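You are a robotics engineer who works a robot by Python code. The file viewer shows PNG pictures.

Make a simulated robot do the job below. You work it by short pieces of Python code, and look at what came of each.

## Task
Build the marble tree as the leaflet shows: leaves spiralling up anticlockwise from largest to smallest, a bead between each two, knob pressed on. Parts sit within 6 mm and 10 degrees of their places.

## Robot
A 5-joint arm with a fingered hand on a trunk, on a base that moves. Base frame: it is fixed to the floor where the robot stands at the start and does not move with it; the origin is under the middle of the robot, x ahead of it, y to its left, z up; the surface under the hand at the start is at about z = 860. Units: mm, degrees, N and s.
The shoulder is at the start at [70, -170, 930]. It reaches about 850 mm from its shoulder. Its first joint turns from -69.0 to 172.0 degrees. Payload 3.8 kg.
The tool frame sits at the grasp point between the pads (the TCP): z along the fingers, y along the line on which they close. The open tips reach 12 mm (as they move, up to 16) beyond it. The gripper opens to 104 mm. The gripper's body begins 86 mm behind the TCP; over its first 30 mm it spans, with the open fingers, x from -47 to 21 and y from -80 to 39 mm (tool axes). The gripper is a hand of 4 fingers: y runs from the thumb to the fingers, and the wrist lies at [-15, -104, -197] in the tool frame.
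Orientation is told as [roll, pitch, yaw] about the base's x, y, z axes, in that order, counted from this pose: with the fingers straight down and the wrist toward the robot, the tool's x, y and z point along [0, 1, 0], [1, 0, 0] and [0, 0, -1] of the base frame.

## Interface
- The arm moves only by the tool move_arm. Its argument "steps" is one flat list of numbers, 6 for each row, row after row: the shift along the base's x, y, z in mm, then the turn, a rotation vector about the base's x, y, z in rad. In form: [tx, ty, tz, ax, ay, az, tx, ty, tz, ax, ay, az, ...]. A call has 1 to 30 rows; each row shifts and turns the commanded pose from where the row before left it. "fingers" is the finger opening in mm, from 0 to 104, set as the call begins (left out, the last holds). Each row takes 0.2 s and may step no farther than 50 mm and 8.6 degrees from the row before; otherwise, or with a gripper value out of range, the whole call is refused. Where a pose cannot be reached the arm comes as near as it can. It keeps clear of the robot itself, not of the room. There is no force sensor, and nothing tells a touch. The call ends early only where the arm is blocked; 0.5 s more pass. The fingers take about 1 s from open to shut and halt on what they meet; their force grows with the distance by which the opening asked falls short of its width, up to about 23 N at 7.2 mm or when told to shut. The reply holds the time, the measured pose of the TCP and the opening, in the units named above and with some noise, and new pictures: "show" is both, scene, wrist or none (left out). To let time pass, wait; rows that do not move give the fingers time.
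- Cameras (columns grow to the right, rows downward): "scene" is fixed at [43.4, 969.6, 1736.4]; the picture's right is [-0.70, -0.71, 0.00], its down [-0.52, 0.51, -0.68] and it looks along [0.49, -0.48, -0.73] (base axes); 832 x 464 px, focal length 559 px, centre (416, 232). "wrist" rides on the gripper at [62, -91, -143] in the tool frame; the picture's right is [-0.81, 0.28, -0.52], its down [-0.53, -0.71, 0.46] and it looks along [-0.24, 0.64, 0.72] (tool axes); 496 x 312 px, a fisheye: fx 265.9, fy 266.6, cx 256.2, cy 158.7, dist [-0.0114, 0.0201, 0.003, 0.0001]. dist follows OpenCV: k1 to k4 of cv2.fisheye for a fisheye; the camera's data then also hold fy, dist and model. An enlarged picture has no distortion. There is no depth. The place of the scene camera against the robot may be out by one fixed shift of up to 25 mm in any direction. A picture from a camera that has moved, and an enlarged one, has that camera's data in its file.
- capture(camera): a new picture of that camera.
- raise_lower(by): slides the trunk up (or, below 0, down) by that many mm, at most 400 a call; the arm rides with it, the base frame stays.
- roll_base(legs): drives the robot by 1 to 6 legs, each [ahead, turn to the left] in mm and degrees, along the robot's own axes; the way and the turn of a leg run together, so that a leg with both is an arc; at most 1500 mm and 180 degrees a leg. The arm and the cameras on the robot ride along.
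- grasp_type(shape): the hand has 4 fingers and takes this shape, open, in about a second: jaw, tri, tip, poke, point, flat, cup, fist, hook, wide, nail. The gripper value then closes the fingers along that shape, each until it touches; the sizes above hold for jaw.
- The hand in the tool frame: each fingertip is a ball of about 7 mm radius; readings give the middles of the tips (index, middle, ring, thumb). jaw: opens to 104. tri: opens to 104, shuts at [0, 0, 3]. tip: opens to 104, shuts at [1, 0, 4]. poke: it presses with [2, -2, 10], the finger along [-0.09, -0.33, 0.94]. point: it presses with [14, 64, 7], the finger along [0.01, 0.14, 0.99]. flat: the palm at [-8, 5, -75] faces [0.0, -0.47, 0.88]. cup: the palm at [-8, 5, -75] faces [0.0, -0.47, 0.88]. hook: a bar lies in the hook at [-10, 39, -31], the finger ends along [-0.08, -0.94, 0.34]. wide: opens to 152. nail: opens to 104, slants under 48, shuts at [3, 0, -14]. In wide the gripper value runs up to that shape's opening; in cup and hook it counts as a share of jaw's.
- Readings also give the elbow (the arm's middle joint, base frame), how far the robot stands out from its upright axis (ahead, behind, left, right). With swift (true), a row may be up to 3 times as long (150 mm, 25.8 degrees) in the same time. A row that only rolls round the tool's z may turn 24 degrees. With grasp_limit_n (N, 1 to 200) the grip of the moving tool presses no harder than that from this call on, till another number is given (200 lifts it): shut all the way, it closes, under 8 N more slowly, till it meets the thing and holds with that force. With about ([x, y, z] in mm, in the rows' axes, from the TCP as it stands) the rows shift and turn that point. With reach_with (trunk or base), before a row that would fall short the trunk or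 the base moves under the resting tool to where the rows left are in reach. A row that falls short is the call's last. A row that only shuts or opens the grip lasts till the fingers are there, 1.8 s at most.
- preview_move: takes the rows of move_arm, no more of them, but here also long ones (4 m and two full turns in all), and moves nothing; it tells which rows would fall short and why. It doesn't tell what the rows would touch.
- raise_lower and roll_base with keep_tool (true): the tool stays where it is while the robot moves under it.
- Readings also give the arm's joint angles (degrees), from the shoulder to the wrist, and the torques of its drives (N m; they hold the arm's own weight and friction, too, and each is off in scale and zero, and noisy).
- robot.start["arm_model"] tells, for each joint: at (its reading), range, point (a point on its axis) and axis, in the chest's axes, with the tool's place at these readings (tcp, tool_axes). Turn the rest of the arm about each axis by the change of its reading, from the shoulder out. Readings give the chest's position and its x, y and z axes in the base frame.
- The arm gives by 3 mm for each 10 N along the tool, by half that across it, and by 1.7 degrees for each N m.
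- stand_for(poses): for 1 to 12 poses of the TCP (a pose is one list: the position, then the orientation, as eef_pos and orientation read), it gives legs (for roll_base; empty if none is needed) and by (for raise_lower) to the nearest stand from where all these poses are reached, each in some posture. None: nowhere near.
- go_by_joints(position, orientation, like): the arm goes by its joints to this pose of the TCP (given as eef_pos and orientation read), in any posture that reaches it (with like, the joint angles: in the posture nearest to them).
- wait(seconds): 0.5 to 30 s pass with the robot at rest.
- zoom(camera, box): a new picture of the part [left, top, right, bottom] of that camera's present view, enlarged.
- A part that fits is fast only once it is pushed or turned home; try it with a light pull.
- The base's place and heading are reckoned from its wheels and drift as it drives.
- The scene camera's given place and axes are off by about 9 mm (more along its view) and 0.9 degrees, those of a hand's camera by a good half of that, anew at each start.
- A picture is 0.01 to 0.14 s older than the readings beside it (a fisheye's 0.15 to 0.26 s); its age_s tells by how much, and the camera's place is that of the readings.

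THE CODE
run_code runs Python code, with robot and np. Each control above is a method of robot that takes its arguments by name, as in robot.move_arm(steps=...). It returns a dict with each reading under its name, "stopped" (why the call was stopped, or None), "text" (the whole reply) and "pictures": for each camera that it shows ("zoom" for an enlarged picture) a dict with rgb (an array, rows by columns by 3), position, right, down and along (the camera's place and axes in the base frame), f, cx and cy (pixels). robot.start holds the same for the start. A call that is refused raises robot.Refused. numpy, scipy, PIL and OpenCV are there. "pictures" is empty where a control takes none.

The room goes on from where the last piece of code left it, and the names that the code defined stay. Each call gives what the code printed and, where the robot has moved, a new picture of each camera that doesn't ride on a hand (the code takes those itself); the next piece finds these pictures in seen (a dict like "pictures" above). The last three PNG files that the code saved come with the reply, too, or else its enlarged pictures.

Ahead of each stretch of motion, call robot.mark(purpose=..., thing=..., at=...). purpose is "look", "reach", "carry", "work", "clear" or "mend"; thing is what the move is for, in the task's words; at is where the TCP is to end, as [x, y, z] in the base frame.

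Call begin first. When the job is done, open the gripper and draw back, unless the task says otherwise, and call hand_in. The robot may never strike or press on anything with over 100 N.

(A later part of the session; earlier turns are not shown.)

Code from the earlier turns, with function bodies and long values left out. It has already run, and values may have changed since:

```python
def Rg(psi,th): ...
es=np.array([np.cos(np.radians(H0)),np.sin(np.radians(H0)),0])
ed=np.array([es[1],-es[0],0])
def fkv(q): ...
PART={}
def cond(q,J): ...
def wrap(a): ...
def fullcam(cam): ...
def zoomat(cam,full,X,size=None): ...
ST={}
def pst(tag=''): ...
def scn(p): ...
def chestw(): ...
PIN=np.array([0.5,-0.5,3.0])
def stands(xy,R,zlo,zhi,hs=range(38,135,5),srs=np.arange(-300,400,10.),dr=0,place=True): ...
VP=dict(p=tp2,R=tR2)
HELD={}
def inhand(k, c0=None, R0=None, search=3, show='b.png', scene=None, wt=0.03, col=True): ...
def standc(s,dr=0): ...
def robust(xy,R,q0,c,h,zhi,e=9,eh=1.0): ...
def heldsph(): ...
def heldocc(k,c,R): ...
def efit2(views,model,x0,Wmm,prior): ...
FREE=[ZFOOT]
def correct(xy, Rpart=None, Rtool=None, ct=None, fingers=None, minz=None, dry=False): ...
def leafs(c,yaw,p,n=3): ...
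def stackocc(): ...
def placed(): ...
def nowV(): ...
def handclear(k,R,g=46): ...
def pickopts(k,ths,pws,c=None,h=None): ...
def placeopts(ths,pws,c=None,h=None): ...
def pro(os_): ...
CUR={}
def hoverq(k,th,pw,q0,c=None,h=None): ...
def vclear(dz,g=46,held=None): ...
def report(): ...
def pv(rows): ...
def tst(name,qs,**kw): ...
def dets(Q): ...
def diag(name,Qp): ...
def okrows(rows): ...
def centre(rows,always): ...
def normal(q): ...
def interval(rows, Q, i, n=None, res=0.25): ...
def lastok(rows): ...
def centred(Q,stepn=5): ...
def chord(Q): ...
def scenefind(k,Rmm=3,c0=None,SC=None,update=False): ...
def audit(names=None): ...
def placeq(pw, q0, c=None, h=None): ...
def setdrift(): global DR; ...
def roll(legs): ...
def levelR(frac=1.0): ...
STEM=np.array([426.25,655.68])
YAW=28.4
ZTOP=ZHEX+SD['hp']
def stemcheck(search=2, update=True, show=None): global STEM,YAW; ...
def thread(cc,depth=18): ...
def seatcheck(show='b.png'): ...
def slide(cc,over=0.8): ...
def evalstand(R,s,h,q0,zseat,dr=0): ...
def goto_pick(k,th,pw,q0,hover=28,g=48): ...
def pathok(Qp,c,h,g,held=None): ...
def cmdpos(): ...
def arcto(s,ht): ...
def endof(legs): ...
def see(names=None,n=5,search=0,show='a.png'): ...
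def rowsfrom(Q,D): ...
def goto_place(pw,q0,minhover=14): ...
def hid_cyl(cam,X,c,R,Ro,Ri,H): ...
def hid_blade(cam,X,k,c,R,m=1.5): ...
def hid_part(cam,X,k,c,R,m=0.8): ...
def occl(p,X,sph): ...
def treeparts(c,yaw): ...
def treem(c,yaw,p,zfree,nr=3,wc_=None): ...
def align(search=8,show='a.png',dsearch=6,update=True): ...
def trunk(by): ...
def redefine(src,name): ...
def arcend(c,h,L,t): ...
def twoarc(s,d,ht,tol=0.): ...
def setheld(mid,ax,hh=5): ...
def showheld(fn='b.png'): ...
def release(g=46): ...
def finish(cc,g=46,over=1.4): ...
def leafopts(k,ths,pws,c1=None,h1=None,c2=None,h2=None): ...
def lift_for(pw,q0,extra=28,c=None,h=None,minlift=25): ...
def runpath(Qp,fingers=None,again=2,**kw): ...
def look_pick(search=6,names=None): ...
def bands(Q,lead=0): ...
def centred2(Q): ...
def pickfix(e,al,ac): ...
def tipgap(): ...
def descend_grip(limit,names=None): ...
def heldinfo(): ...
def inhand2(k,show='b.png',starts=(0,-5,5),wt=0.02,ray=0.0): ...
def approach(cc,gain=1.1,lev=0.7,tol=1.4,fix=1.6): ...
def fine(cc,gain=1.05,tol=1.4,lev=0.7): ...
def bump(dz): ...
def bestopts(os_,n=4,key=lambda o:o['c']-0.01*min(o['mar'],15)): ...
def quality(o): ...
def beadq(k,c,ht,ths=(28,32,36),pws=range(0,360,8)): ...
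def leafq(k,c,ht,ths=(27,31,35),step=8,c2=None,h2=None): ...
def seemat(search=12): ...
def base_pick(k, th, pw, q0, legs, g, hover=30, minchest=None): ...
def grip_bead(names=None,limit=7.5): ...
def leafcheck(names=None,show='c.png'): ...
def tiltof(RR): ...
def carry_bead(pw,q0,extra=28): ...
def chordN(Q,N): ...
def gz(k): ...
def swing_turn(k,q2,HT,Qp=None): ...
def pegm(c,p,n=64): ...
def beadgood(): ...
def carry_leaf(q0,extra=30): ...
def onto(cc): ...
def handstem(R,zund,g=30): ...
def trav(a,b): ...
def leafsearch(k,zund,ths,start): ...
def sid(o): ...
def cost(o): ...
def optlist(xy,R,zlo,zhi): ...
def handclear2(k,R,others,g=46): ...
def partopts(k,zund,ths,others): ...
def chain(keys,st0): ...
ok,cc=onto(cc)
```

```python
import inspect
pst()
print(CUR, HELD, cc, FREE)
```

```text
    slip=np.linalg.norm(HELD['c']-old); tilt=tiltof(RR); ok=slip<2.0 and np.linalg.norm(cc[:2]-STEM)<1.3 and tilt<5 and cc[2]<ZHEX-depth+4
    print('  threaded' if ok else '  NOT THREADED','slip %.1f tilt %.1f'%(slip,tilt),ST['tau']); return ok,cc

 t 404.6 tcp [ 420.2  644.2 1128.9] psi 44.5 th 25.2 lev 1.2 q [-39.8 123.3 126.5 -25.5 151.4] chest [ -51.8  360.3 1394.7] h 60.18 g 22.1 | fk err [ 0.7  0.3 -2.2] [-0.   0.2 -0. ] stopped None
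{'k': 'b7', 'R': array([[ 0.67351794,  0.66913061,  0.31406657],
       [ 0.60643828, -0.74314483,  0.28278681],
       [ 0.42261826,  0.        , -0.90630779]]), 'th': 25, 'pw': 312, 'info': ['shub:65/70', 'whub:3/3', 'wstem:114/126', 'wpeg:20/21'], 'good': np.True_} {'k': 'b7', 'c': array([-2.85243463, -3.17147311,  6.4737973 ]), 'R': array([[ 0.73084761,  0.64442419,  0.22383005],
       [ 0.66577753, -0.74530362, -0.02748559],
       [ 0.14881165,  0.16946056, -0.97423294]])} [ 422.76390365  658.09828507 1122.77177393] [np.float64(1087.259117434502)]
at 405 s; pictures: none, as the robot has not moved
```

```python
SC=scn(fullcam('scene'))
a=zoomat('scene',SC,np.r_[STEM,1115],140)
W=fullcam('wrist')
b=zoomat('wrist',W,np.r_[STEM,1125],120)
from PIL import Image
Image.fromarray(a['rgb']).save('a.png'); Image.fromarray(b['rgb']).save('b.png')
```

```text
    if c[2]<ZTOP+9 and k!='knob': vp=dict(vs[1],tag='wpeg',cache={},col=-np.ones(3)/3**.5*PEGSIGN); vs.append(vp)
        elif tag=='wpeg': m=pegm(sc_,q)
        else: m=partedges(k,*pose(x),q,tag[1:])
        return ((m[0]-t)@A+tp,m[1]@A,m[2]) if tag[0]=='w' else m
    x0=np.zeros(12); VV={v['tag']:v for v in vs}; ds=''
    if dsearch:
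        v=VV['wstem']; dr=c-a['position']; dr/=np.linalg.norm(dr); up=np.cross(dr,[0,0,1]); cand=[]
        X,T,w=mod(x0,v); m=(w>0)&~occl(v,X,ho); X,T,w=X[m],T[m],w[m]; uv,nn=pn(v,X,T)
        Jt=(proj(v,X-dr)-uv); ax=np.cross(v['position']-sc_,[0,0,1]); ax/=np.linalg.norm(ax); ay=np.cross([0,0,1],ax)
        Ja=[proj(v,(X-tp)@rv(e)+tp)-uv for e in (ax,ay)]
        G=np.stack(np.meshgrid(np.arange(-dsearch,dsearch+.01,.3),np.arange(-.9,.91,.1),np.arange(-.6,.61,.1)),-1).reshape(-1,3)
        sc=np.concatenate([(np.minimum(gmag(v,uv[None]+g[:,0,None,None]*Jt+g[:,1,None,None]*Ja[0]+g[:,2,None,None]*Ja[1],np.repeat(nn[None],len(g),0)),5)*w).sum(1) for g in np.array_split(G,6)])
        if 'wpeg' in VV:
            v=VV['wpeg']; X,T,w=mod(x0,v); m=w>0; X,T=X[m],T[m]; uv,nn=pn(v,X,T); Jt=proj(v,X-dr)-uv; Ja=[proj(v,(X-tp)@rv(e)+tp)-uv for e in (ax,ay)]
            ts=np.unique(G[:,0]); vis={t:~occl(v,X-dr*t,ho) for t in ts}; sp={t:(np.minimum(gmag(v,(uv+t*Jt)[None],nn[None]),5)[0]*vis[t]).sum() for t in ts}
            sc=sc+4*np.array([sp[t] for t in G[:,0]]); tb=max(sp,key=sp.get); ds='peg at %.1f (%.0f of %d) '%(tb,sp[tb],5*vis[tb].sum())
        g=G[sc.argmax()]; x0[:3]=x0[6:9]=dr*g[0]; x0[3:6]=ax*g[1]+ay*g[2]; ds+='search %s (%.0f/%.0f)'%(g.round(1),sc.max(),sc[np.abs(G[:,0]-g[0])>1.8].max())
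    x,info,sd=efit2([(v,ho if v['tag'] in ('wstem','wpeg') else hp) for v in vs],mod,x0,(1.5,1.1,.8,.6,.5),pri)
    shift=tp+x[:3]-VP['p']; cc,RR=pose(x); old=HELD['c'].copy(); tp2,tR2=tp+x[:3],rv(x[3:6])@tR; yaw=np.degrees(np.arctan2(RR[1,0],RR[0,0]))
        X,T,w=mod(x,v); return X,T,w*~occl(v,X,ho if v['tag'] in ('wstem','wpeg') else hp)
    if show: mont([cv2.resize(draw(v,[shown(v)]+([shown(VV['wpeg'])] if v['tag']=='whub' and 'wpeg' in VV else []),None if v['tag'][0]=='w' else 150),(600,600),interpolation=cv2.INTER_AREA) for v in vs[:3]],show,3)
    print('  align:',ds,'hand shift',shift.round(1),(x[3:6]+e0).round(2),'in-hand change',(tR2.T@(cc-tp2)-old).round(1),x[9:12].round(1),info)
    print('  part - stem xy',(cc[:2]-STEM).round(2),'underside over peg top %.1f'%(cc[2]-ZTOP),'tilt',np.degrees(np.arcsin(RR[:2,2])).round(1),('yaw off %.1f'%wrap(yaw-YAW-60*(1+ORDER.index(k))) if lf else ''),'sd',sd[6:11].round(2))
    if update: VP.update(p=tp2,R=tR2); HELD.update(c=tR2.T@(cc-tp2),R=tR2.T@RR)
    CUR['info']=info
    return cc,RR

at 405 s; pictures: a.png, b.png
```

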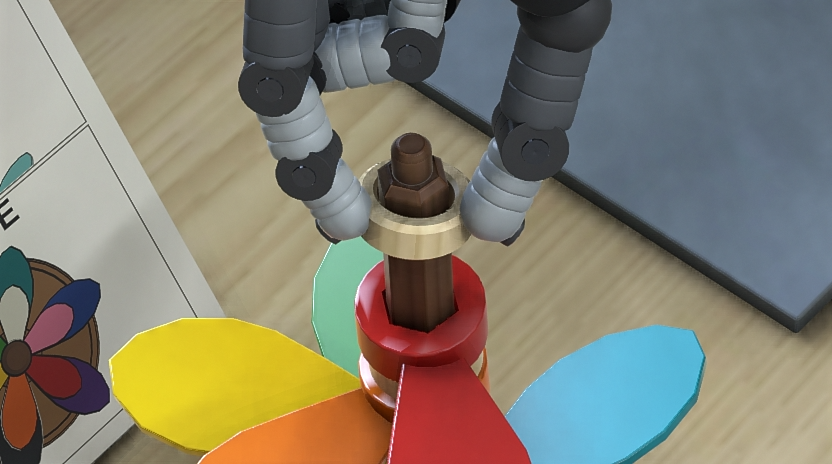

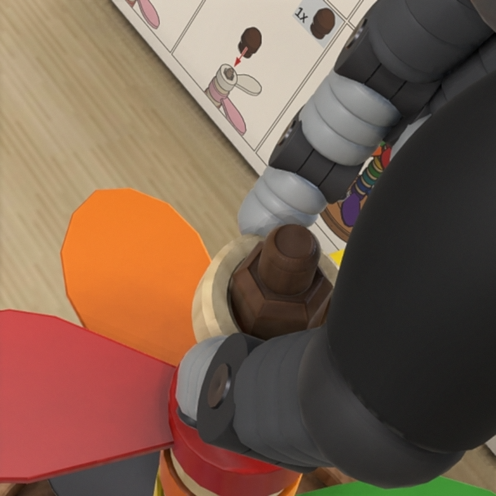

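```python
print(VP['p'])
cl=vclear(-(cc[2]-FREE[0]+0.8),ST['g']+4); print({k:np.round(v.min(),1) for k,v in cl.items()})
robot.mark(purpose="carry",thing="bead",at=(VP['p']-[0,0,34]).round().tolist())
gap=slide(cc,-1.5)
pst()
```

```text
[ 425.004158    660.11000603 1129.91564709]
{'table': (216, 1.0), 'wall': (215, 1.0), 'parts': (364, 1.0), 'stem': (4, 0.25), 'tree': (-2, 1.0)}
{'table': np.float64(215.7), 'wall': np.float64(215.3), 'parts': np.float64(363.8), 'stem': np.float64(4.0), 'tree': np.float64(-1.8)}
  slid [ 420.1  643.2 1096.2] [ 9.31  4.87 -0.56 -0.04  0.1 ] 20.3
  gap over seat 1.39 [-0.35 -0.42] ['s:54/57']
 t 405.6 tcp [ 420.1  643.2 1096.2] psi 44.5 th 25.3 lev 1.2 q [-39.7 123.2 126.4 -25.4 151.4] chest [ -50.9  360.3 1358.9] h 60.18 g 20.3 | fk err [-1.1 -1.1  0.3] [-0.1  0.2  0. ] stopped None
at 406 s; pictures: scene, b.png
```

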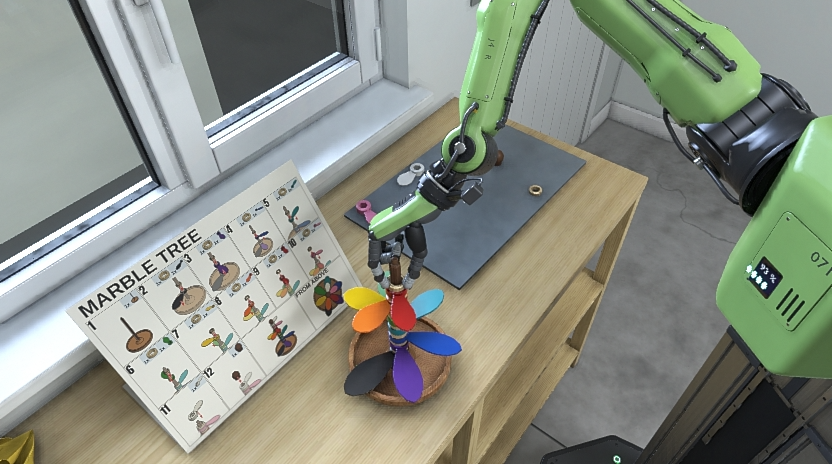

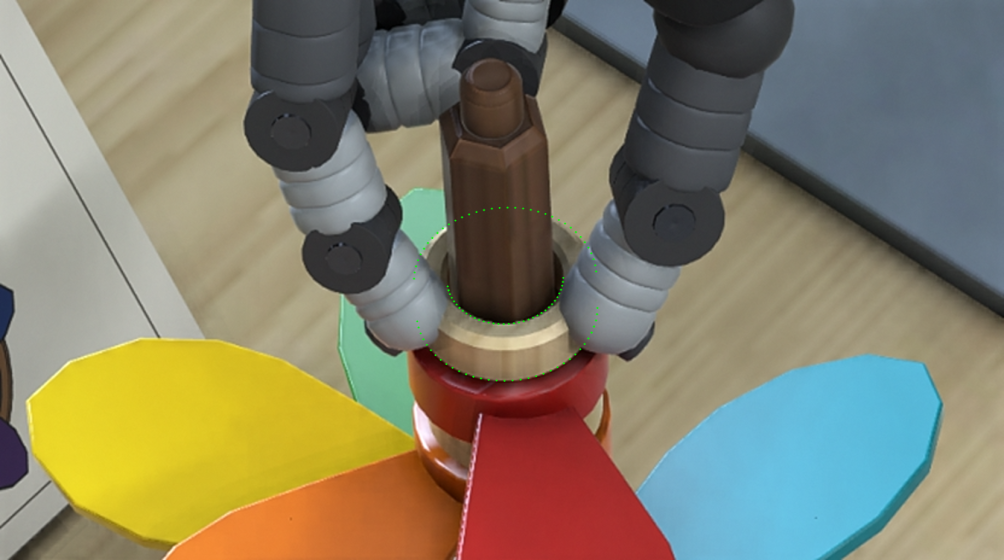

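```python
release(46); pst()
```

```text
gap over seat 0.15 [-0.23 -0.33] ['s:83/86']
  stem moved by [ 0.11 -0.18  0.  ] ['s:113/123']
  stack top 1097.4
 t 407.1 tcp [ 420.6  643.  1095.9] psi 44.5 th 25.3 lev 1.2 q [-39.8 123.2 126.4 -25.4 151.3] chest [ -50.5  360.2 1358.9] h 60.18 g 46.1 | fk err [-0.7 -0.8  0.9] [ 0.   0.3 -0. ] stopped None
at 407 s; pictures: scene, b.png
```

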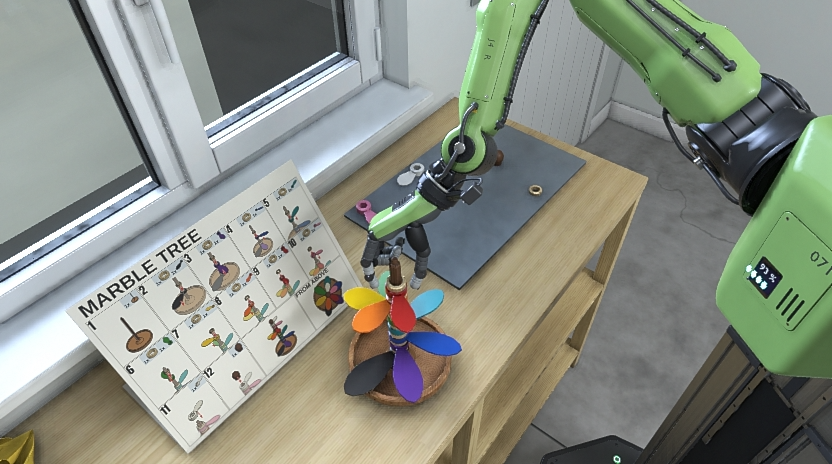

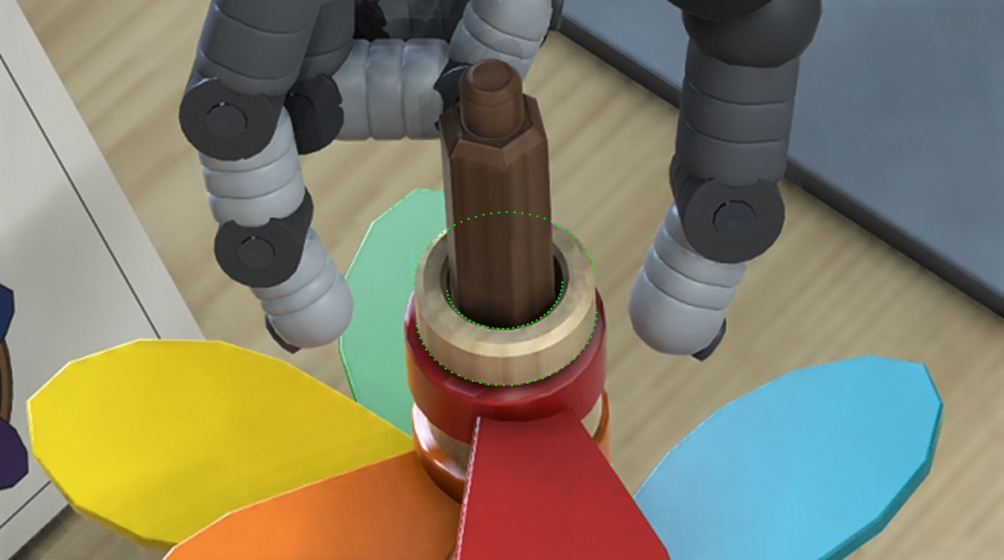

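```python
c,h=chestw(); print(c@es,c@ed,h,PART['pink'])
k='pink'; turn=YAW+60*9-PART[k]['beta']; print(wrap(turn))
import time
t0=time.time()
for th in (36,40,44,48,52):
    CUR['th']=th
    for pw in (284,292,300,308,316):
        po=pickopts(k,[th],[pw])
        if not po: continue
        o=min(po,key=quality)
        R=Rg((pw+turn)%360,th-1); t=np.r_[STEM,FREE[0]+11]-R@PIN
        S=stands(t[:2],R,t[2],ZTOP+35,hs=range(50,135,3),srs=np.arange(-200,420,15.))
        best=[]
        for s_ in S:
            rb,zs=robust(t[:2],R,s_['q'],standc(s_['s']),s_['h'],ZTOP+33,e=7,eh=0.8)
            best.append((rb,s_))
        best.sort(key=lambda x:-x[0]+x[1]['c']*3)
        print('th',th,'pw',pw,'pick',o['q'].round(),'z',round(o['z']),'c %.2f mar %d hc %.0f'%(o['c'],o['mar'],o['hc']),'| n',len(S),[(rb,s_['s'],s_['h'],s_['q'].round().tolist(),s_['z'],s_['c']) for rb,s_ in best[:2]])
print(time.time()-t0)
```

```text
80316,  0.05918622],
        ...,
        [-0.02272034, -0.00359344,  0.02058601],
        [ 0.02481651, -0.13745499,  0.05962181],
        [ 0.04536057, -0.16737747,  0.06696701]]], shape=(464, 832, 3), dtype=float32), array([[[ 0.06732941, -0.17713177,  0.1299042 ],
        [ 0.08088684, -0.1290152 ,  0.09583855],
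        [ 0.04391479, -0.06928027,  0.05373734],
        ...,
        [ 0.8794594 ,  0.2774887 , -0.8179531 ],
        [ 0.7463188 ,  0.3179741 , -0.92557716],
        [ 0.59467316,  0.37857437, -1.0128727 ]],

       [[ 0.04276276, -0.19966263,  0.14498   ],
        [ 0.05045319, -0.13609755,  0.09525286],
        [ 0.01170731, -0.05155438,  0.02136014],
        ...,
        [ 0.98653793,  0.22149277, -0.6774473 ],
        [ 0.97299194,  0.2820511 , -0.88266945],
        [ 0.8988457 ,  0.34243774, -1.0164871 ]],

       [[-0.07442856, -0.19500422,  0.13758251],
        [-0.05780792, -0.12111795,  0.06919998],
        [-0.0611496 , -0.03467906, -0.02996721],
        ...,
        [ 0.5814247 , -0.16508102,  0.18668556],
        [ 0.88796043, -0.04255486, -0.219738  ],
        [ 1.031498  ,  0.03567696, -0.459301  ]],

       ...,

       [[ 0.04299545,  0.02398419,  0.0679189 ],
        [ 0.02566528,  0.07956731,  0.00714064],
        [ 0.00404739,  0.1189369 , -0.06945336],
        ...,
        [-0.06139183,  0.06505203, -0.05156708],
        [-0.073246  ,  0.04193115, -0.04576874],
        [-0.05923271,  0.02319145, -0.0525322 ]],

       [[ 0.06378555,  0.14884186, -0.00329661],
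        [-0.01171875,  0.1336987 , -0.00873899],
        [-0.07067108,  0.13388312, -0.04633784],
        ...,
        [-0.04990578,  0.08199692, -0.04778099],
        [-0.01213074,  0.00855446, -0.05760765],
        [ 0.025177  , -0.06828308, -0.05753517]],

       [[ 0.07022095,  0.17473459, -0.04317307],
        [-0.02532959,  0.13000798, -0.02087665],
        [-0.09237671,  0.11555719, -0.03402638],
        ...,
        [-0.03527451,  0.07946777, -0.0439949 ],
        [ 0.02608109, -0.00830078, -0.047966  ],
        [ 0.07815552, -0.10510254, -0.03597641]]], shape=(464, 832, 3), dtype=float32))}, 'W': np.float64(17.374718088232903), 'tilt': array([0.63979207, 2.20103512]), 'z': np.float64(859.6658648341893)}
38.27167724707658
th 36 pw 292 pick [ 14.  51.  76. -85. 130.] z 1231 c 1.51 mar 29 hc 57 | n 8 [(np.float64(8.7), np.float64(-125.0), 134, [43.0, 75.0, 53.0, -104.0, 117.0], 1277, np.float64(1.58)), (np.float64(4.8), np.float64(-110.0), 134, [45.0, 77.0, 57.0, -108.0, 114.0], 1239, np.float64(1.26))]
th 36 pw 300 pick [  9.  49.  72. -72. 129.] z 1282 c 1.17 mar 42 hc 51 | n 25 [(np.float64(17.8), np.float64(-155.0), 134, [45.0, 73.0, 48.0, -94.0, 113.0], 1297, np.float64(1.84)), (np.float64(13.2), np.float64(-140.0), 134, [48.0, 75.0, 53.0, -100.0, 109.0], 1252, np.float64(1.36))]
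th 36 pw 308 pick [  6.  48.  67. -60. 126.] z 1321 c 1.09 mar 46 hc 47 | n 39 [(np.float64(22.7), np.float64(-170.0), 134, [50.0, 73.0, 48.0, -90.0, 103.0], 1271, np.float64(1.52)), (np.float64(23.5), np.float64(-170.0), 131, [47.0, 69.0, 49.0, -88.0, 107.0], 1312, np.float64(2.14))]
th 36 pw 316 pick [  5.  46.  60. -46. 121.] z 1358 c 1.19 mar 51 hc 43 | n 82 [(np.float64(32.2), np.float64(-200.0), 134, [53.0, 71.0, 39.0, -78.0, 97.0], 1302, np.float64(2.01)), (np.float64(28.2), np.float64(-185.0), 134, [56.0, 73.0, 45.0, -84.0, 94.0], 1254, np.float64(1.35))]
th 40 pw 292 pick [ 11.  53.  80. -85. 134.] z 1215 c 1.48 mar 29 hc 56 | n 10 [(np.float64(12.4), np.float64(-140.0), 134, [40.0, 73.0, 52.0, -100.0, 123.0], 1294, np.float64(2.04)), (np.float64(8.2), np.float64(-125.0), 134, [43.0, 76.0, 57.0, -105.0, 119.0], 1248, np.float64(1.47))]
th 40 pw 300 pick [  6.  51.  77. -72. 134.] z 1264 c 1.14 mar 38 hc 50 | n 30 [(np.float64(16.9), np.float64(-155.0), 134, [45.0, 74.0, 53.0, -96.0, 114.0], 1261, np.float64(1.61)), (np.float64(13.0), np.float64(-140.0), 134, [48.0, 77.0, 57.0, -100.0, 110.0], 1224, np.float64(1.29))]
th 40 pw 308 pick [  2.  50.  72. -60. 131.] z 1301 c 1.04 mar 40 hc 45 | n 66 [(np.float64(26.7), np.float64(-185.0), 134, [48.0, 72.0, 47.0, -85.0, 108.0], 1280, np.float64(1.83)), (np.float64(22.1), np.float64(-170.0), 134, [51.0, 75.0, 51.0, -91.0, 104.0], 1237, np.float64(1.37))]
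th 40 pw 316 pick [  1.  49.  66. -46. 127.] z 1335 c 1.12 mar 44 hc 42 | n 110 [(np.float64(32.4), np.float64(-200.0), 134, [55.0, 72.0, 44.0, -80.0, 98.0], 1257, np.float64(1.51)), (np.float64(33.1), np.float64(-200.0), 131, [52.0, 68.0, 45.0, -78.0, 101.0], 1292, np.float64(2.07))]
th 44 pw 292 pick [  8.  55.  84. -86. 139.] z 1195 c 1.47 mar 29 hc 56 | n 14 [(np.float64(11.8), np.float64(-140.0), 134, [39.0, 75.0, 56.0, -101.0, 124.0], 1263, np.float64(1.84)), (np.float64(8.1), np.float64(-125.0), 134, [42.0, 78.0, 60.0, -105.0, 121.0], 1222, np.float64(1.41))]
th 44 pw 300 pick [  2.  54.  81. -73. 139.] z 1243 c 1.10 mar 32 hc 49 | n 38 [(np.float64(20.9), np.float64(-170.0), 134, [42.0, 73.0, 52.0, -91.0, 119.0], 1276, np.float64(2.06)), (np.float64(16.7), np.float64(-155.0), 134, [45.0, 76.0, 56.0, -96.0, 115.0], 1231, np.float64(1.5))]
th 44 pw 308 pick [ -2.  54.  77. -60. 137.] z 1277 c 0.97 mar 34 hc 44 | n 87 [(np.float64(26.2), np.float64(-185.0), 134, [48.0, 74.0, 51.0, -86.0, 109.0], 1243, np.float64(1.61)), (np.float64(22.2), np.float64(-170.0), 134, [51.0, 76.0, 55.0, -91.0, 106.0], 1207, np.float64(1.3))]
th 44 pw 316 pick [ -4.  53.  72. -47. 134.] z 1307 c 1.00 mar 37 hc 40 | n 147 [(np.float64(32.1), np.float64(-200.0), 134, [56.0, 74.0, 48.0, -81.0, 98.0], 1222, np.float64(1.37)), (np.float64(32.4), np.float64(-200.0), 131, [53.0, 70.0, 49.0, -80.0, 101.0], 1251, np.float64(1.76))]
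th 48 pw 292 pick [  6.  57.  88. -86. 143.] z 1174 c 1.46 mar 28 hc 54 | n 21 [(np.float64(11.7), np.float64(-140.0), 134, [38.0, 77.0, 60.0, -101.0, 126.0], 1236, np.float64(1.74)), (np.float64(8.4), np.float64(-125.0), 134, [41.0, 79.0, 63.0, -105.0, 123.0], 1199, np.float64(1.38))]
th 48 pw 300 pick [ -1.  57.  85. -73. 144.] z 1220 c 1.06 mar 27 hc 48 | n 59 [(np.float64(20.7), np.float64(-170.0), 134, [41.0, 75.0, 56.0, -92.0, 121.0], 1244, np.float64(1.86)), (np.float64(17.0), np.float64(-155.0), 134, [44.0, 78.0, 59.0, -96.0, 117.0], 1205, np.float64(1.44))]
th 48 pw 308 pick [ -5.  57.  82. -61. 144.] z 1251 c 0.89 mar 27 hc 43 | n 108 [(np.float64(30.6), np.float64(-200.0), 134, [45.0, 73.0, 50.0, -82.0, 114.0], 1257, np.float64(2.05)), (np.float64(26.3), np.float64(-185.0), 134, [49.0, 75.0, 54.0, -87.0, 110.0], 1213, np.float64(1.51))]
th 48 pw 316 pick [ -9.  58.  78. -48. 142.] z 1274 c 0.84 mar 29 hc 39 | n 170 [(np.float64(32.4), np.float64(-200.0), 134, [57.0, 75.0, 51.0, -81.0, 100.0], 1192, np.float64(1.31)), (np.float64(32.5), np.float64(-200.0), 131, [54.0, 71.0, 53.0, -80.0, 102.0], 1219, np.float64(1.63))]
th 52 pw 292 pick [  4.  60.  91. -87. 147.] z 1151 c 1.45 mar 24 hc 53 | n 27 [(np.float64(12.0), np.float64(-140.0), 134, [37.0, 79.0, 62.0, -101.0, 128.0], 1213, np.float64(1.69)), (np.float64(8.9), np.float64(-125.0), 134, [40.0, 81.0, 65.0, -105.0, 125.0], 1178, np.float64(1.37))]
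th 52 pw 300 pick [ -4.  60.  89. -74. 150.] z 1196 c 1.02 mar 21 hc 48 | n 69 [(np.float64(21.0), np.float64(-170.0), 134, [41.0, 77.0, 59.0, -92.0, 123.0], 1217, np.float64(1.76)), (np.float64(17.6), np.float64(-155.0), 134, [44.0, 79.0, 62.0, -96.0, 119.0], 1181, np.float64(1.4))]
th 52 pw 308 pick [ -9.  62.  87. -61. 151.] z 1223 c 0.80 mar 20 hc 42 | n 125 [(np.float64(30.7), np.float64(-200.0), 134, [45.0, 75.0, 53.0, -82.0, 116.0], 1225, np.float64(1.86)), (np.float64(26.8), np.float64(-185.0), 134, [49.0, 77.0, 57.0, -86.0, 112.0], 1187, np.float64(1.45))]
th 52 pw 316 pick [-14.  64.  84. -50. 152.] z 1238 c 0.65 mar 19 hc 39 | n 185 [(np.float64(33.0), np.float64(-200.0), 134, [57.0, 76.0, 53.0, -80.0, 101.0], 1166, np.float64(1.28)), (np.float64(33.1), np.float64(-200.0), 131, [54.0, 72.0, 55.0, -80.0, 104.0], 1191, np.float64(1.57))]
44.99119281768799
at 407 s; pictures: none, as the robot has not moved
```

```python
k='pink'; turn=wrap(YAW+60*9-PART[k]['beta'])
t0=time.time()
for th in (44,48,52,56):
    CUR['th']=th
    for pw in (296,302,308,314):
        po=pickopts(k,[th],[pw])
        if not po: continue
        o=min(po,key=quality)
        R=Rg((pw+turn)%360,th-1); t=np.r_[STEM,FREE[0]+11]-R@PIN
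        S=stands(t[:2],R,t[2],ZTOP+30,hs=np.arange(70,116,2.),srs=np.arange(50,420,10.))
        best=[]
        for s_ in S:
            rb,zs=robust(t[:2],R,s_['q'],standc(s_['s']),s_['h'],ZTOP+30,e=6,eh=0.7)
            best.append((float(rb),s_))
        best.sort(key=lambda x:-x[0]+x[1]['c']*2)
        print('th',th,'pw',pw,'pick',o['q'].round(),'z',round(o['z']),'c %.2f mar %d hc %.0f'%(o['c'],o['mar'],o['hc']),'| n',len(S))
        for rb,s_ in best[:3]: print('       ',rb,float(s_['s']),float(s_['h']),s_['q'].round().tolist(),s_['z'],float(s_['c']),s_['wall'])
print(time.time()-t0)
```

```text
th 44 pw 296 pick [  5.  54.  83. -79. 139.] z 1222 c 1.23 mar 32 hc 52 | n 4
        -1.3 60.0 108.0 [5.0, 54.0, 102.0, -107.0, 144.0] 1462 1.62 234
        -2.5 340.0 86.0 [-27.0, 63.0, 139.0, -108.0, 160.0] 1480 1.06 234
        -3.9 90.0 106.0 [1.0, 54.0, 107.0, -107.0, 146.0] 1474 1.38 234
th 44 pw 302 pick [  1.  54.  80. -69. 139.] z 1252 c 1.05 mar 33 hc 48 | n 35
        4.2 290.0 86.0 [-15.0, 57.0, 136.0, -106.0, 145.0] 1458 1.23 232
        3.4 310.0 84.0 [-17.0, 58.0, 138.0, -106.0, 145.0] 1457 1.22 232
        3.4 270.0 88.0 [-14.0, 57.0, 134.0, -107.0, 144.0] 1460 1.23 232
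th 44 pw 308 pick [ -2.  54.  77. -60. 137.] z 1277 c 0.97 mar 34 hc 44 | n 64
        9.3 60.0 102.0 [10.0, 52.0, 108.0, -101.0, 129.0] 1430 2.15 230
        8.0 110.0 98.0 [5.0, 51.0, 115.0, -102.0, 131.0] 1439 1.85 230
        7.1 250.0 86.0 [-8.0, 53.0, 133.0, -102.0, 134.0] 1449 1.45 230
th 44 pw 314 pick [ -3.  53.  74. -51. 135.] z 1299 c 0.97 mar 36 hc 41 | n 108
        11.7 220.0 84.0 [1.0, 46.0, 130.0, -99.0, 120.0] 1433 1.92 228
        11.7 200.0 86.0 [2.0, 46.0, 128.0, -99.0, 120.0] 1432 1.95 228
        12.3 90.0 96.0 [11.0, 48.0, 113.0, -97.0, 121.0] 1425 2.27 228
th 48 pw 296 pick [  3.  57.  86. -79. 144.] z 1200 c 1.21 mar 27 hc 52 | n 11
        1.7 70.0 108.0 [0.0, 57.0, 106.0, -106.0, 150.0] 1457 1.43 234
        -0.3 100.0 106.0 [-4.0, 57.0, 111.0, -107.0, 152.0] 1466 1.26 234
        -0.7 50.0 110.0 [1.0, 57.0, 102.0, -104.0, 151.0] 1464 1.39 234
th 48 pw 302 pick [ -2.  57.  84. -70. 144.] z 1229 c 1.00 mar 27 hc 47 | n 49
        6.2 260.0 90.0 [-18.0, 62.0, 135.0, -105.0, 154.0] 1453 1.12 232
        7.0 80.0 104.0 [2.0, 56.0, 111.0, -104.0, 143.0] 1436 1.66 232
        6.4 110.0 102.0 [-2.0, 57.0, 115.0, -104.0, 145.0] 1446 1.45 232
th 48 pw 308 pick [ -5.  57.  82. -61. 144.] z 1251 c 0.89 mar 27 hc 43 | n 83
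        11.1 70.0 102.0 [5.0, 55.0, 111.0, -98.0, 136.0] 1430 1.78 230
        10.4 190.0 92.0 [-6.0, 56.0, 128.0, -101.0, 140.0] 1436 1.44 230
        10.9 90.0 100.0 [4.0, 54.0, 114.0, -100.0, 136.0] 1425 1.81 230
th 48 pw 314 pick [ -8.  58.  79. -52. 143.] z 1269 c 0.84 mar 29 hc 40 | n 124
        15.8 70.0 98.0 [10.0, 51.0, 112.0, -95.0, 126.0] 1412 2.17 228
        15.6 50.0 100.0 [11.0, 51.0, 109.0, -93.0, 127.0] 1416 2.15 228
        15.0 120.0 94.0 [5.0, 51.0, 119.0, -95.0, 128.0] 1422 1.88 228
th 52 pw 296 pick [ -0.  60.  90. -80. 149.] z 1177 c 1.18 mar 22 hc 51 | n 15
        6.1 50.0 110.0 [-0.0, 60.0, 105.0, -105.0, 154.0] 1439 1.47 234
        5.3 80.0 108.0 [-4.0, 60.0, 110.0, -106.0, 157.0] 1449 1.29 234
        3.7 110.0 106.0 [-8.0, 60.0, 114.0, -107.0, 159.0] 1456 1.17 234
th 52 pw 302 pick [ -5.  61.  88. -70. 151.] z 1204 c 0.95 mar 21 hc 46 | n 50
        9.6 70.0 106.0 [-2.0, 60.0, 111.0, -101.0, 151.0] 1436 1.42 232
        8.4 150.0 100.0 [-11.0, 62.0, 123.0, -103.0, 156.0] 1444 1.19 232
        8.5 120.0 102.0 [-7.0, 61.0, 119.0, -103.0, 153.0] 1438 1.31 232
th 52 pw 308 pick [ -9.  62.  87. -61. 151.] z 1223 c 0.80 mar 20 hc 42 | n 83
        14.2 80.0 102.0 [-0.0, 58.0, 114.0, -97.0, 144.0] 1424 1.54 230
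        14.6 50.0 104.0 [4.0, 58.0, 110.0, -97.0, 141.0] 1414 1.75 230
        13.5 130.0 98.0 [-5.0, 59.0, 122.0, -98.0, 146.0] 1427 1.4 230
th 52 pw 314 pick [-13.  63.  85. -53. 152.] z 1235 c 0.67 mar 19 hc 39 | n 129
        19.0 80.0 98.0 [5.0, 54.0, 115.0, -92.0, 133.0] 1409 1.81 228
        18.2 130.0 94.0 [-1.0, 55.0, 122.0, -93.0, 136.0] 1415 1.61 228
        18.3 60.0 100.0 [5.0, 55.0, 112.0, -91.0, 134.0] 1412 1.79 228
th 56 pw 296 pick [ -3.  63.  93. -80. 154.] z 1153 c 1.16 mar 17 hc 51 | n 15
        6.6 60.0 110.0 [-5.0, 63.0, 109.0, -105.0, 161.0] 1431 1.32 234
        4.5 50.0 112.0 [-8.0, 63.0, 105.0, -102.0, 164.0] 1453 1.13 234
        4.6 90.0 108.0 [-9.0, 63.0, 113.0, -106.0, 164.0] 1439 1.19 234
th 56 pw 302 pick [ -8.  65.  92. -71. 157.] z 1178 c 0.90 mar 14 hc 46 | n 38
        11.8 50.0 108.0 [-3.0, 63.0, 110.0, -100.0, 155.0] 1419 1.43 232
        9.6 100.0 104.0 [-8.0, 64.0, 118.0, -102.0, 158.0] 1421 1.31 232
        9.9 70.0 106.0 [-3.0, 63.0, 114.0, -102.0, 155.0] 1413 1.47 232
th 56 pw 308 pick [-14.  67.  91. -62. 160.] z 1194 c 0.70 mar 12 hc 42 | n 68
        16.3 60.0 104.0 [-1.0, 62.0, 113.0, -95.0, 149.0] 1407 1.52 230
        15.0 90.0 102.0 [-6.0, 63.0, 118.0, -96.0, 152.0] 1415 1.36 230
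        14.8 70.0 104.0 [-5.0, 63.0, 114.0, -94.0, 153.0] 1420 1.34 230
th 56 pw 314 pick [-20.  71.  90. -54. 164.] z 1200 c 0.73 mar 8 hc 39 | n 107
        22.2 70.0 100.0 [0.0, 59.0, 116.0, -90.0, 142.0] 1403 1.54 228
        21.1 90.0 98.0 [-0.0, 59.0, 119.0, -91.0, 142.0] 1399 1.55 228
        20.9 50.0 102.0 [1.0, 59.0, 112.0, -88.0, 143.0] 1407 1.53 228
23.502445936203003
at 407 s; pictures: none, as the robot has not moved
```

```python
k='pink'; CUR['th']=48
q1,zc=hoverq(k,48,302,np.array([-2,57,84,-70,144.])); c,h=chestw(); zfree=c[2]+(ZTOP+40-VP['p'][2]); print(q1,zc,zfree)
ok=goto_pick(k,48,302,q1,hover=zfree-zc,g=48); pst()
print(ok); cl=vclear(-(chestw()[0][2]-zc),48)
```

```text
[ -1.85647073  57.04561427  84.47275933 -69.96658653 144.42756384] 1228.7456148227725 1451.597009408813
  hover q [ -1.9  57.   84.5 -70.  144.4] trunk by 93
{'table': (216, 0.0), 'wall': (214, 0.0), 'parts': (363, 0.0), 'stem': (6, 0.0), 'tree': (5, 0.0)}
  path 15 rows, 416 mm (straight 409), worst penalty 0.1 {'table': (228, 1.0), 'wall': (81, 1.0), 'parts': (214, 1.0), 'stem': (30, 0.07), 'tree': (78, 0.12)}
STOPPED None ["row 3 (row 3: the arm can't take that pose from this posture; short by 29.0 mm and 7.0 degrees)"] ['mean 0.5 slope -0.8 sd 0.8 chord -0.19 Nz 0.1']
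  going on along the same path, deviation 1.0
  moved 14 rows [ 0.2 -2.8  1.9] ['mean -0.4 slope 1.1 sd 0.8 chord 0.15 Nz -0.1'] q err [-0.3  0.2 -0.2  0.5  0.4]
 t 413.7 tcp [ 757.8  424.3 1103.7] psi -58.3 th 48.1 lev 0.0 q [ -2.2  57.2  84.3 -69.5 144.8] chest [ -50.1  360.  1452.9] h 60.18 g 47.5 | fk err [-1.1 -0.2 -1.8] [-0.  0.  0.] stopped None
True
{'table': (4, 1.0), 'wall': (26, 0.57), 'parts': (2, 1.0), 'stem': (200, 0.35), 'tree': (119, 1.0)}
at 414 s; pictures: scene
```

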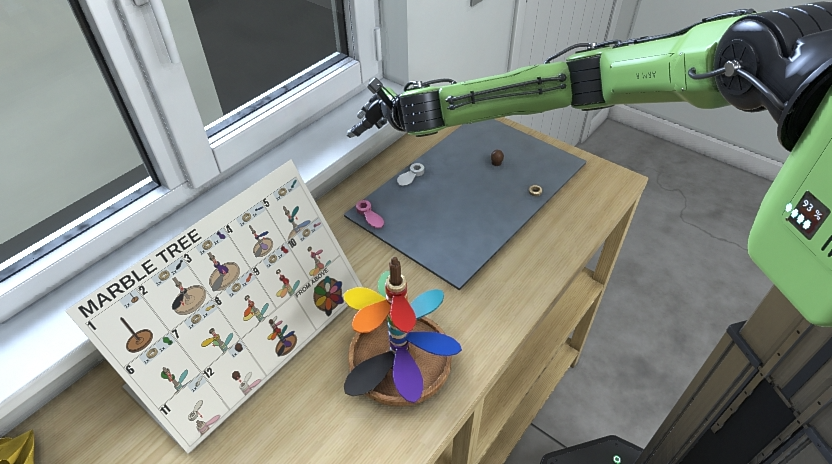

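```python
dz=-(VP['p']+VP['R']@PIN)[2]+gz('pink')+28; print(dz)
trunk(dz); pst(); e,al,ac=look_pick(search=8)
```

```text
-194.03103028695102
 t 416.4 tcp [757.3 426.7 911. ] psi -58.3 th 48.2 lev -0.1 q [ -2.1  57.1  84.3 -69.5 144.7] chest [ -50.4  360.5 1257.6] h 60.18 g 47.5 | fk err [-1.2  1.   0.8] [ 0.1 -0.1 -0. ] stopped None
  see shift [ 1.67 -1.2  -1.63] [ 0.03 -0.18 -0.19] ['pink:74/75'] sd [0.2  0.24 0.3 ] spread 0.0
  drift [ 9.15 11.2   0.29] base s,d,h 374 9 60.5 residual [ 1.5 -2.  -1.7]
  target vs map [ 0.1 -0.   0. ] on mat [ 0.2 -0. ] yaw 0.0 {'n': 78, 'inl': 1.0, 'med': 0.097}
  pinch - part [ 1.84 -3.02 26.39] along closing line 3.5 across -0.0 level -0.0
at 416 s; pictures: scene, a.png, b.png
```

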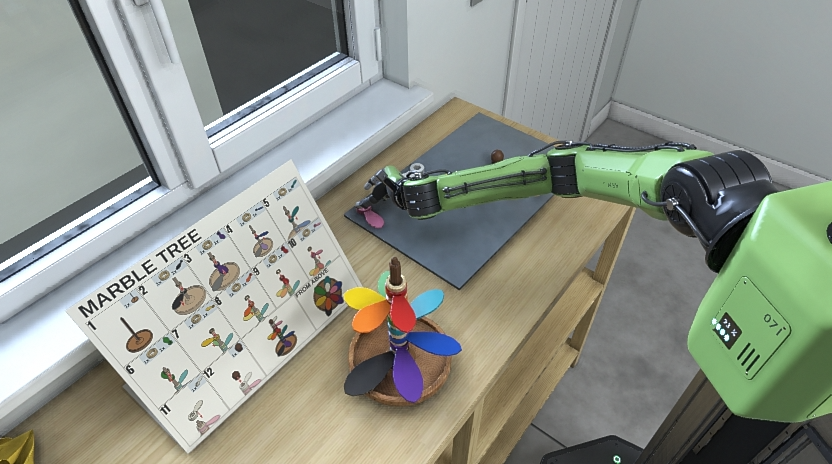

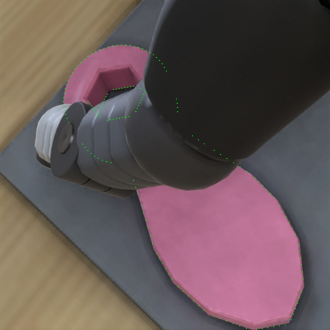

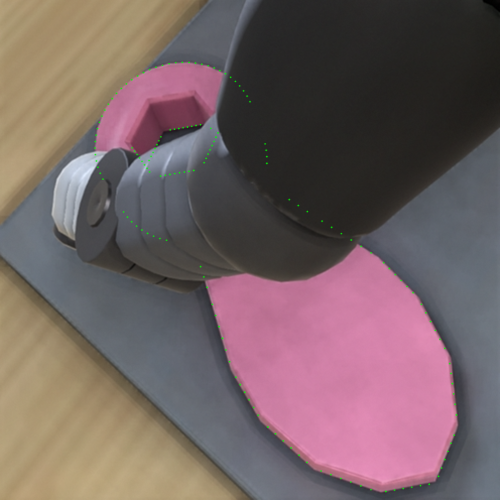

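```python
ok=pickfix(e,al,ac); print(ok)
if ok:
    cl=vclear(-report()[0][2],48)
    ok=descend_grip(16); print(ok); pst()
```

```text
correct by [-1.84  3.02] [0. 0. 0.] dz 2.8 q [ -1.8  57.   85.  -70.3 144.5] margin 27.5
  moved 1 rows [0. 0. 0.] [] q err [ 0.1 -0.  -0.1  0.1  0. ]
  see shift [ 0.02 -0.61  0.18] [ 0.03 -0.18 -0.12] ['pink:76/77'] sd [0.18 0.25 0.3 ] spread 0.0
  pinch - part [ 0.26 -0.61 29.23] along closing line 0.6 across -0.1 level -0.0
True
  pinch - part [ 0.26 -0.61 29.23] along closing line 0.6 across -0.1 level -0.0
{'table': (6, 1.0), 'wall': (33, 0.0), 'parts': (5, 1.0), 'stem': (197, 0.0), 'tree': (116, 1.0)}
  pinch - part [ 0.26 -0.61 29.23] along closing line 0.6 across -0.1 level -0.0
  see shift [ 0.71  0.97 -0.72] [-0.05 -0.13 -0.01] ['pink:98/100'] sd [0.22 0.11 0.3 ] spread 0.0
  pinch - part [ 0.96  0.35 -1.42] along closing line 0.2 across 1.0 level 0.1
  width 29.9 tips gap 29.0 [[0.6, 21.8, 4.0], [0.3, -21.2, 3.5]]
  in hand pink middle [-3.12 -0.24  4.02] axis [ 0.728 -0.008 -0.685] change [-0.19  0.1   0.28  1.38  0.45 -1.12] world c [766.4 443.4 869.2] tilt [-1.6 -0.3] yaw 169.0 {'n': 117, 'inl': 0.98, 'med': 0.071}
  tip heights over the underside (index, thumb) [ 9.6 10. ] across [2.5 2. ]
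True
 t 420.3 tcp [757.6 429.3 882.5] psi -58.3 th 48.2 lev -0.1 q [ -1.6  57.   84.8 -70.3 144.3] chest [ -50.8  361.2 1228.2] h 60.18 g 29.9 | fk err [ 0.5 -0.4 -1.5] [ 0.  -0.1  0. ] stopped None
at 420 s; pictures: scene, b.png
```

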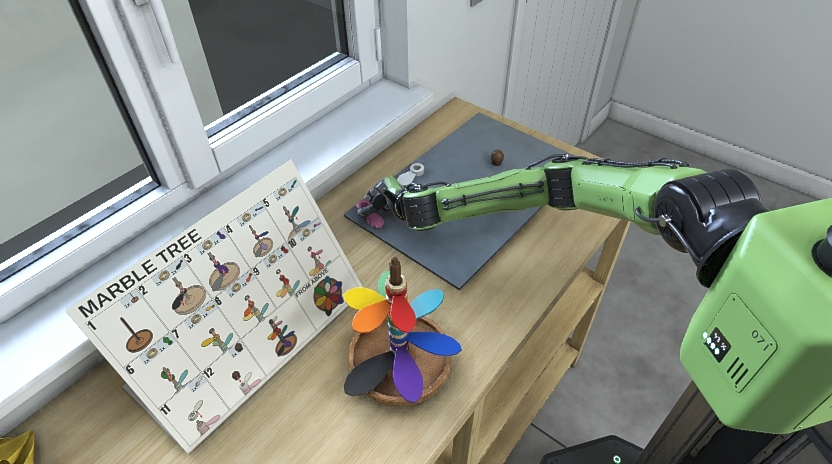

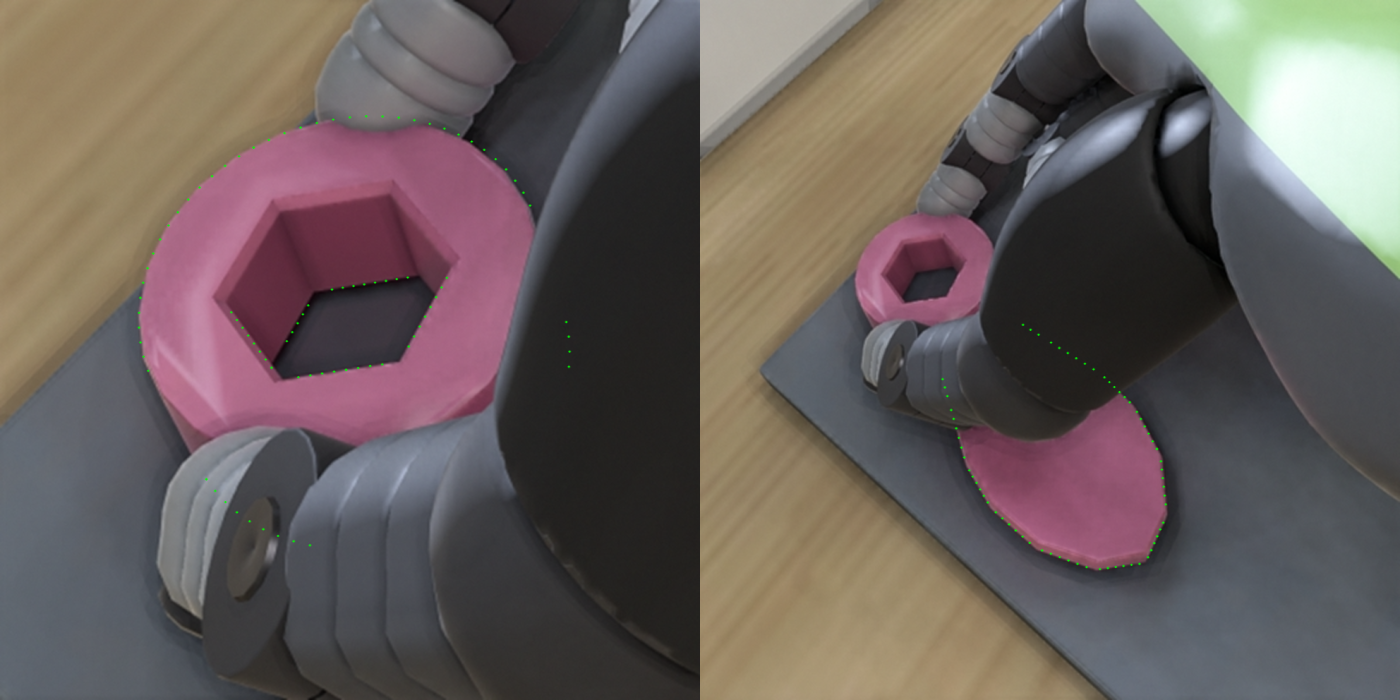

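```python
def arcsearch(pw,q0,Ls,Ts,top=10,e=6,eh=0.8):
    c,h=chestw(); res=[]
    for L in Ls:
        for T in Ts:
            ce,he=endof([[L,T]])
            if not -60<ce@ed<13: continue
            q,zc,Rt=placeq(pw,q0,ce,he)
            if q is None or zc>1465: continue
            t=np.r_[STEM,ZTOP]-Rt@HELD['c']
            rb,zs=robust(t[:2],Rt,q,ce,he,t[2]+22,e=e,eh=eh)
            J=fkv(q[None])[3]; dq,dz=cond(q[None],J)
            res.append((float(rb),L,T,round(ce@es),round(ce@ed),round(he,1),q.round().tolist(),round(zc),zs,round(float(dq.max()/9+dz[0]/25),2)))
    res.sort(key=lambda x:-min(x[0],10)+2*x[-1]+abs(x[1])/100)
    for r in res[:top]: print(r)
    return res
res=arcsearch(None,np.array([-18,62,135,-105,154.]),range(-260,1,10),np.arange(18,42,1.),top=16)
```

```text
(10.6, -110, np.float64(21.0), 277, -41, np.float64(81.5), [-5.0, 54.0, 130.0, -99.0, 135.0], 1416, (1419, 1453), 1.52)
(9.8, -100, np.float64(20.0), 286, -37, np.float64(80.5), [-5.0, 53.0, 132.0, -100.0, 135.0], 1411, (1414, 1449), 1.56)
(11.4, -120, np.float64(21.0), 268, -46, np.float64(81.5), [-3.0, 52.0, 129.0, -100.0, 133.0], 1409, (1410, 1448), 1.65)
(10.2, -110, np.float64(20.0), 278, -42, np.float64(80.5), [-2.0, 52.0, 131.0, -101.0, 132.0], 1405, (1406, 1444), 1.7)
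(10.8, -130, np.float64(22.0), 259, -49, np.float64(82.5), [-3.0, 53.0, 127.0, -99.0, 133.0], 1414, (1415, 1453), 1.61)
(9.2, -100, np.float64(21.0), 286, -36, np.float64(81.5), [-8.0, 55.0, 132.0, -99.0, 138.0], 1421, (1426, 1457), 1.41)
(10.7, -130, np.float64(21.0), 259, -50, np.float64(81.5), [0.0, 51.0, 128.0, -100.0, 130.0], 1402, (1401, 1443), 1.8)
(11.9, -140, np.float64(22.0), 250, -53, np.float64(82.5), [0.0, 52.0, 126.0, -99.0, 131.0], 1406, (1405, 1447), 1.75)
(11.4, -150, np.float64(23.0), 241, -57, np.float64(83.5), [0.0, 52.0, 124.0, -98.0, 131.0], 1410, (1410, 1451), 1.71)
(10.1, -160, np.float64(24.0), 231, -60, np.float64(84.5), [0.0, 52.0, 122.0, -97.0, 132.0], 1414, (1414, 1455), 1.68)
(9.2, -120, np.float64(22.0), 268, -45, np.float64(82.5), [-6.0, 54.0, 129.0, -98.0, 136.0], 1420, (1423, 1457), 1.48)
(9.4, -140, np.float64(23.0), 250, -52, np.float64(83.5), [-3.0, 53.0, 126.0, -98.0, 134.0], 1418, (1419, 1457), 1.57)
(10.9, -150, np.float64(22.0), 241, -58, np.float64(82.5), [3.0, 50.0, 125.0, -100.0, 128.0], 1398, (1393, 1440), 1.94)
(8.4, -90, np.float64(20.0), 295, -33, np.float64(80.5), [-8.0, 55.0, 134.0, -100.0, 137.0], 1416, (1421, 1453), 1.44)
(9.4, -120, np.float64(20.0), 269, -46, np.float64(80.5), [1.0, 51.0, 130.0, -101.0, 129.0], 1398, (1396, 1438), 1.85)
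(8.9, -100, np.float64(19.0), 287, -38, np.float64(79.5), [-2.0, 52.0, 133.0, -102.0, 131.0], 1400, (1401, 1439), 1.75)
at 420 s; pictures: none, as the robot has not moved
```

```python
sv=dict(CUR); svF=FREE[0]
ce,he=endof([[-100,21]])
t0=time.time()
for hh in (he,he-5,he+6):
    print('h',round(hh,1))
    CUR['th']=20
    P=pickopts('b2',[12,20,28],range(0,130,12),ce,hh); P.sort(key=quality)
    print('  b2 pick',[(o['th'],o['pw'],o['q'].round().tolist(),round(o['z']),round(quality(o),2)) for o in P[:3]])
    P=placeopts([12,20,28],range(0,220,12),ce,hh); P.sort(key=quality)
    print('  b2 place',[(o['th'],o['pw'],o['q'].round().tolist(),round(o['z']),round(quality(o),2)) for o in P[:3]])
    v,a,b=leafq('white',ce,hh,ths=(-20,-10,0,10,20,30),step=8)
    if a: print('  white',round(v,2),a['th'],a['pw'],a['q'].round(),round(a['z']),'|',b['pw'],b['q'].round(),round(b['z']))
    P=pickopts('knob',[0,8],range(0,130,12),ce,hh); P.sort(key=quality)
    print('  knob pick',[(o['th'],o['pw'],o['q'].round().tolist(),round(o['z']),round(quality(o),2)) for o in P[:3]])
print(time.time()-t0)
CUR.clear(); CUR.update(sv)
```

```text
h 81.5
  b2 pick [(12, 60, [-48.0, 48.0, 17.0, 68.0, 72.0], 1410, 0.77), (12, 72, [-54.0, 52.0, 21.0, 73.0, 67.0], 1376, 0.84), (28, 24, [153.0, 138.0, 16.0, -79.0, -81.0], 1421, 0.99)]
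  b2 place [(20, 108, [-47.0, 112.0, 79.0, 45.0, 104.0], 1462, 0.98), (28, 96, [-44.0, 107.0, 80.0, 43.0, 115.0], 1458, 1.0), (28, 96, [-17.0, 136.0, 40.0, 97.0, 152.0], 999, 1.05)]
  white 1.16 10 330.52520898855335 [ 83.  89.  46. -98.  27.] 866 | 142.39999999999998 [-50. 122.  72.  62.  78.] 1429
  knob pick [(0, 12, [-44.0, 52.0, 21.0, 24.0, 107.0], 1436, 1.01), (8, 0, [-41.0, 51.0, 17.0, 25.0, 120.0], 1436, 1.01), (0, 24, [-42.0, 53.0, 13.0, 38.0, 98.0], 1410, 1.13)]
h 76.5
  b2 pick [(12, 60, [-51.0, 52.0, 30.0, 60.0, 72.0], 1415, 0.64), (20, 36, [-39.0, 46.0, 16.0, 59.0, 88.0], 1445, 0.71), (20, 48, [-46.0, 50.0, 22.0, 65.0, 85.0], 1408, 0.72)]
  b2 place [(12, 108, [-44.0, 120.0, 87.0, 35.0, 103.0], 1440, 1.07), (28, 84, [-41.0, 111.0, 89.0, 30.0, 125.0], 1437, 1.09), (20, 96, [-43.0, 116.0, 87.0, 34.0, 115.0], 1435, 1.1)]
  knob pick [(0, 24, [-45.0, 57.0, 26.0, 29.0, 98.0], 1418, 0.96), (0, 12, [-47.0, 57.0, 34.0, 16.0, 108.0], 1433, 0.97), (8, 12, [-43.0, 56.0, 23.0, 30.0, 110.0], 1417, 0.98)]
h 87.5
  b2 pick [(20, 48, [141.0, 136.0, 12.0, -88.0, -94.0], 1368, 1.04), (20, 36, [149.0, 139.0, 21.0, -84.0, -90.0], 1402, 1.08), (28, 36, [148.0, 136.0, 28.0, -99.0, -82.0], 1339, 1.16)]
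  b2 place [(20, 132, [-53.0, 113.0, 65.0, 67.0, 88.0], 1459, 0.93), (28, 120, [-50.0, 109.0, 64.0, 68.0, 101.0], 1438, 1.02), (20, 144, [-55.0, 118.0, 60.0, 77.0, 81.0], 1431, 1.2)]
  white 1.15 20 330.52520898855335 [ 93.  96.  47. -95.  26.] 853 | 142.39999999999998 [-55. 117.  61.  76.  82.] 1434
  knob pick [(0, 0, [-47.0, 49.0, 20.0, 18.0, 122.0], 1439, 1.18), (8, 24, [140.0, 127.0, 15.0, -67.0, -74.0], 1331, 1.26)]
1.4531452655792236
at 420 s; pictures: none, as the robot has not moved
```

```python
legs=[[-100,21]]; ce,he=endof(legs)
cl=vclear(225,ST['g']+4,heldsph())
q2=lift_for(None,np.array([-8,55,132,-99,138.]),extra=33,c=ce,h=he); old=HELD['R'][:,2].copy()
inhand('pink',search=2,wt=0.05,wz=0.3); heldinfo(); print('tilt change',np.degrees(np.linalg.norm(old-HELD['R'][:,2])),tipgap())
res=arcsearch(None,q2,range(-140,-60,10),np.arange(18,26,1.),top=8)
```

```text
{'table': (-16, 0.0), 'wall': (30, 0.26), 'parts': (-23, 0.0), 'stem': (196, 0.0), 'tree': (115, 0.0)}
  place q [ -8.4  55.3 131.8 -98.8 138.2] chest 1421 now 1228
  lifted 226, tips gap 28.7
  in hand pink middle [-3.39 -0.03  4.36] axis [ 0.727 -0.011 -0.687] change [ 0.47 -0.17 -0.43 -0.14 -0.24  1.05] world c [ 766.6  443.2 1094.4] tilt [-1.8 -0.2] yaw 170.0 {'n': 110, 'inl': 0.97, 'med': 0.079}
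  tip heights over the underside (index, thumb) [9.9 9.9] across [2.5 1.2]
tilt change 0.2529092361936651 28.700000000000003
(9.9, -100, np.float64(21.0), 284, -36, np.float64(81.5), [-6.0, 54.0, 132.0, -101.0, 137.0], 1415, (1418, 1453), 1.51)
(10.5, -120, np.float64(22.0), 266, -44, np.float64(82.5), [-3.0, 53.0, 129.0, -101.0, 135.0], 1413, (1414, 1453), 1.6)
(10.9, -140, np.float64(23.0), 248, -52, np.float64(83.5), [-1.0, 52.0, 126.0, -100.0, 133.0], 1410, (1409, 1451), 1.7)
(9.2, -110, np.float64(22.0), 275, -40, np.float64(82.5), [-6.0, 54.0, 130.0, -100.0, 137.0], 1420, (1423, 1458), 1.47)
(9.3, -110, np.float64(21.0), 276, -41, np.float64(81.5), [-3.0, 53.0, 131.0, -102.0, 134.0], 1409, (1409, 1448), 1.64)
(9.7, -130, np.float64(22.0), 257, -49, np.float64(82.5), [-0.0, 52.0, 128.0, -101.0, 132.0], 1406, (1404, 1447), 1.75)
(8.6, -90, np.float64(21.0), 293, -32, np.float64(81.5), [-9.0, 56.0, 133.0, -101.0, 140.0], 1420, (1425, 1457), 1.4)
(9.3, -130, np.float64(23.0), 257, -48, np.float64(83.5), [-4.0, 53.0, 127.0, -99.0, 136.0], 1418, (1419, 1457), 1.56)
at 423 s; pictures: scene, b.png
```

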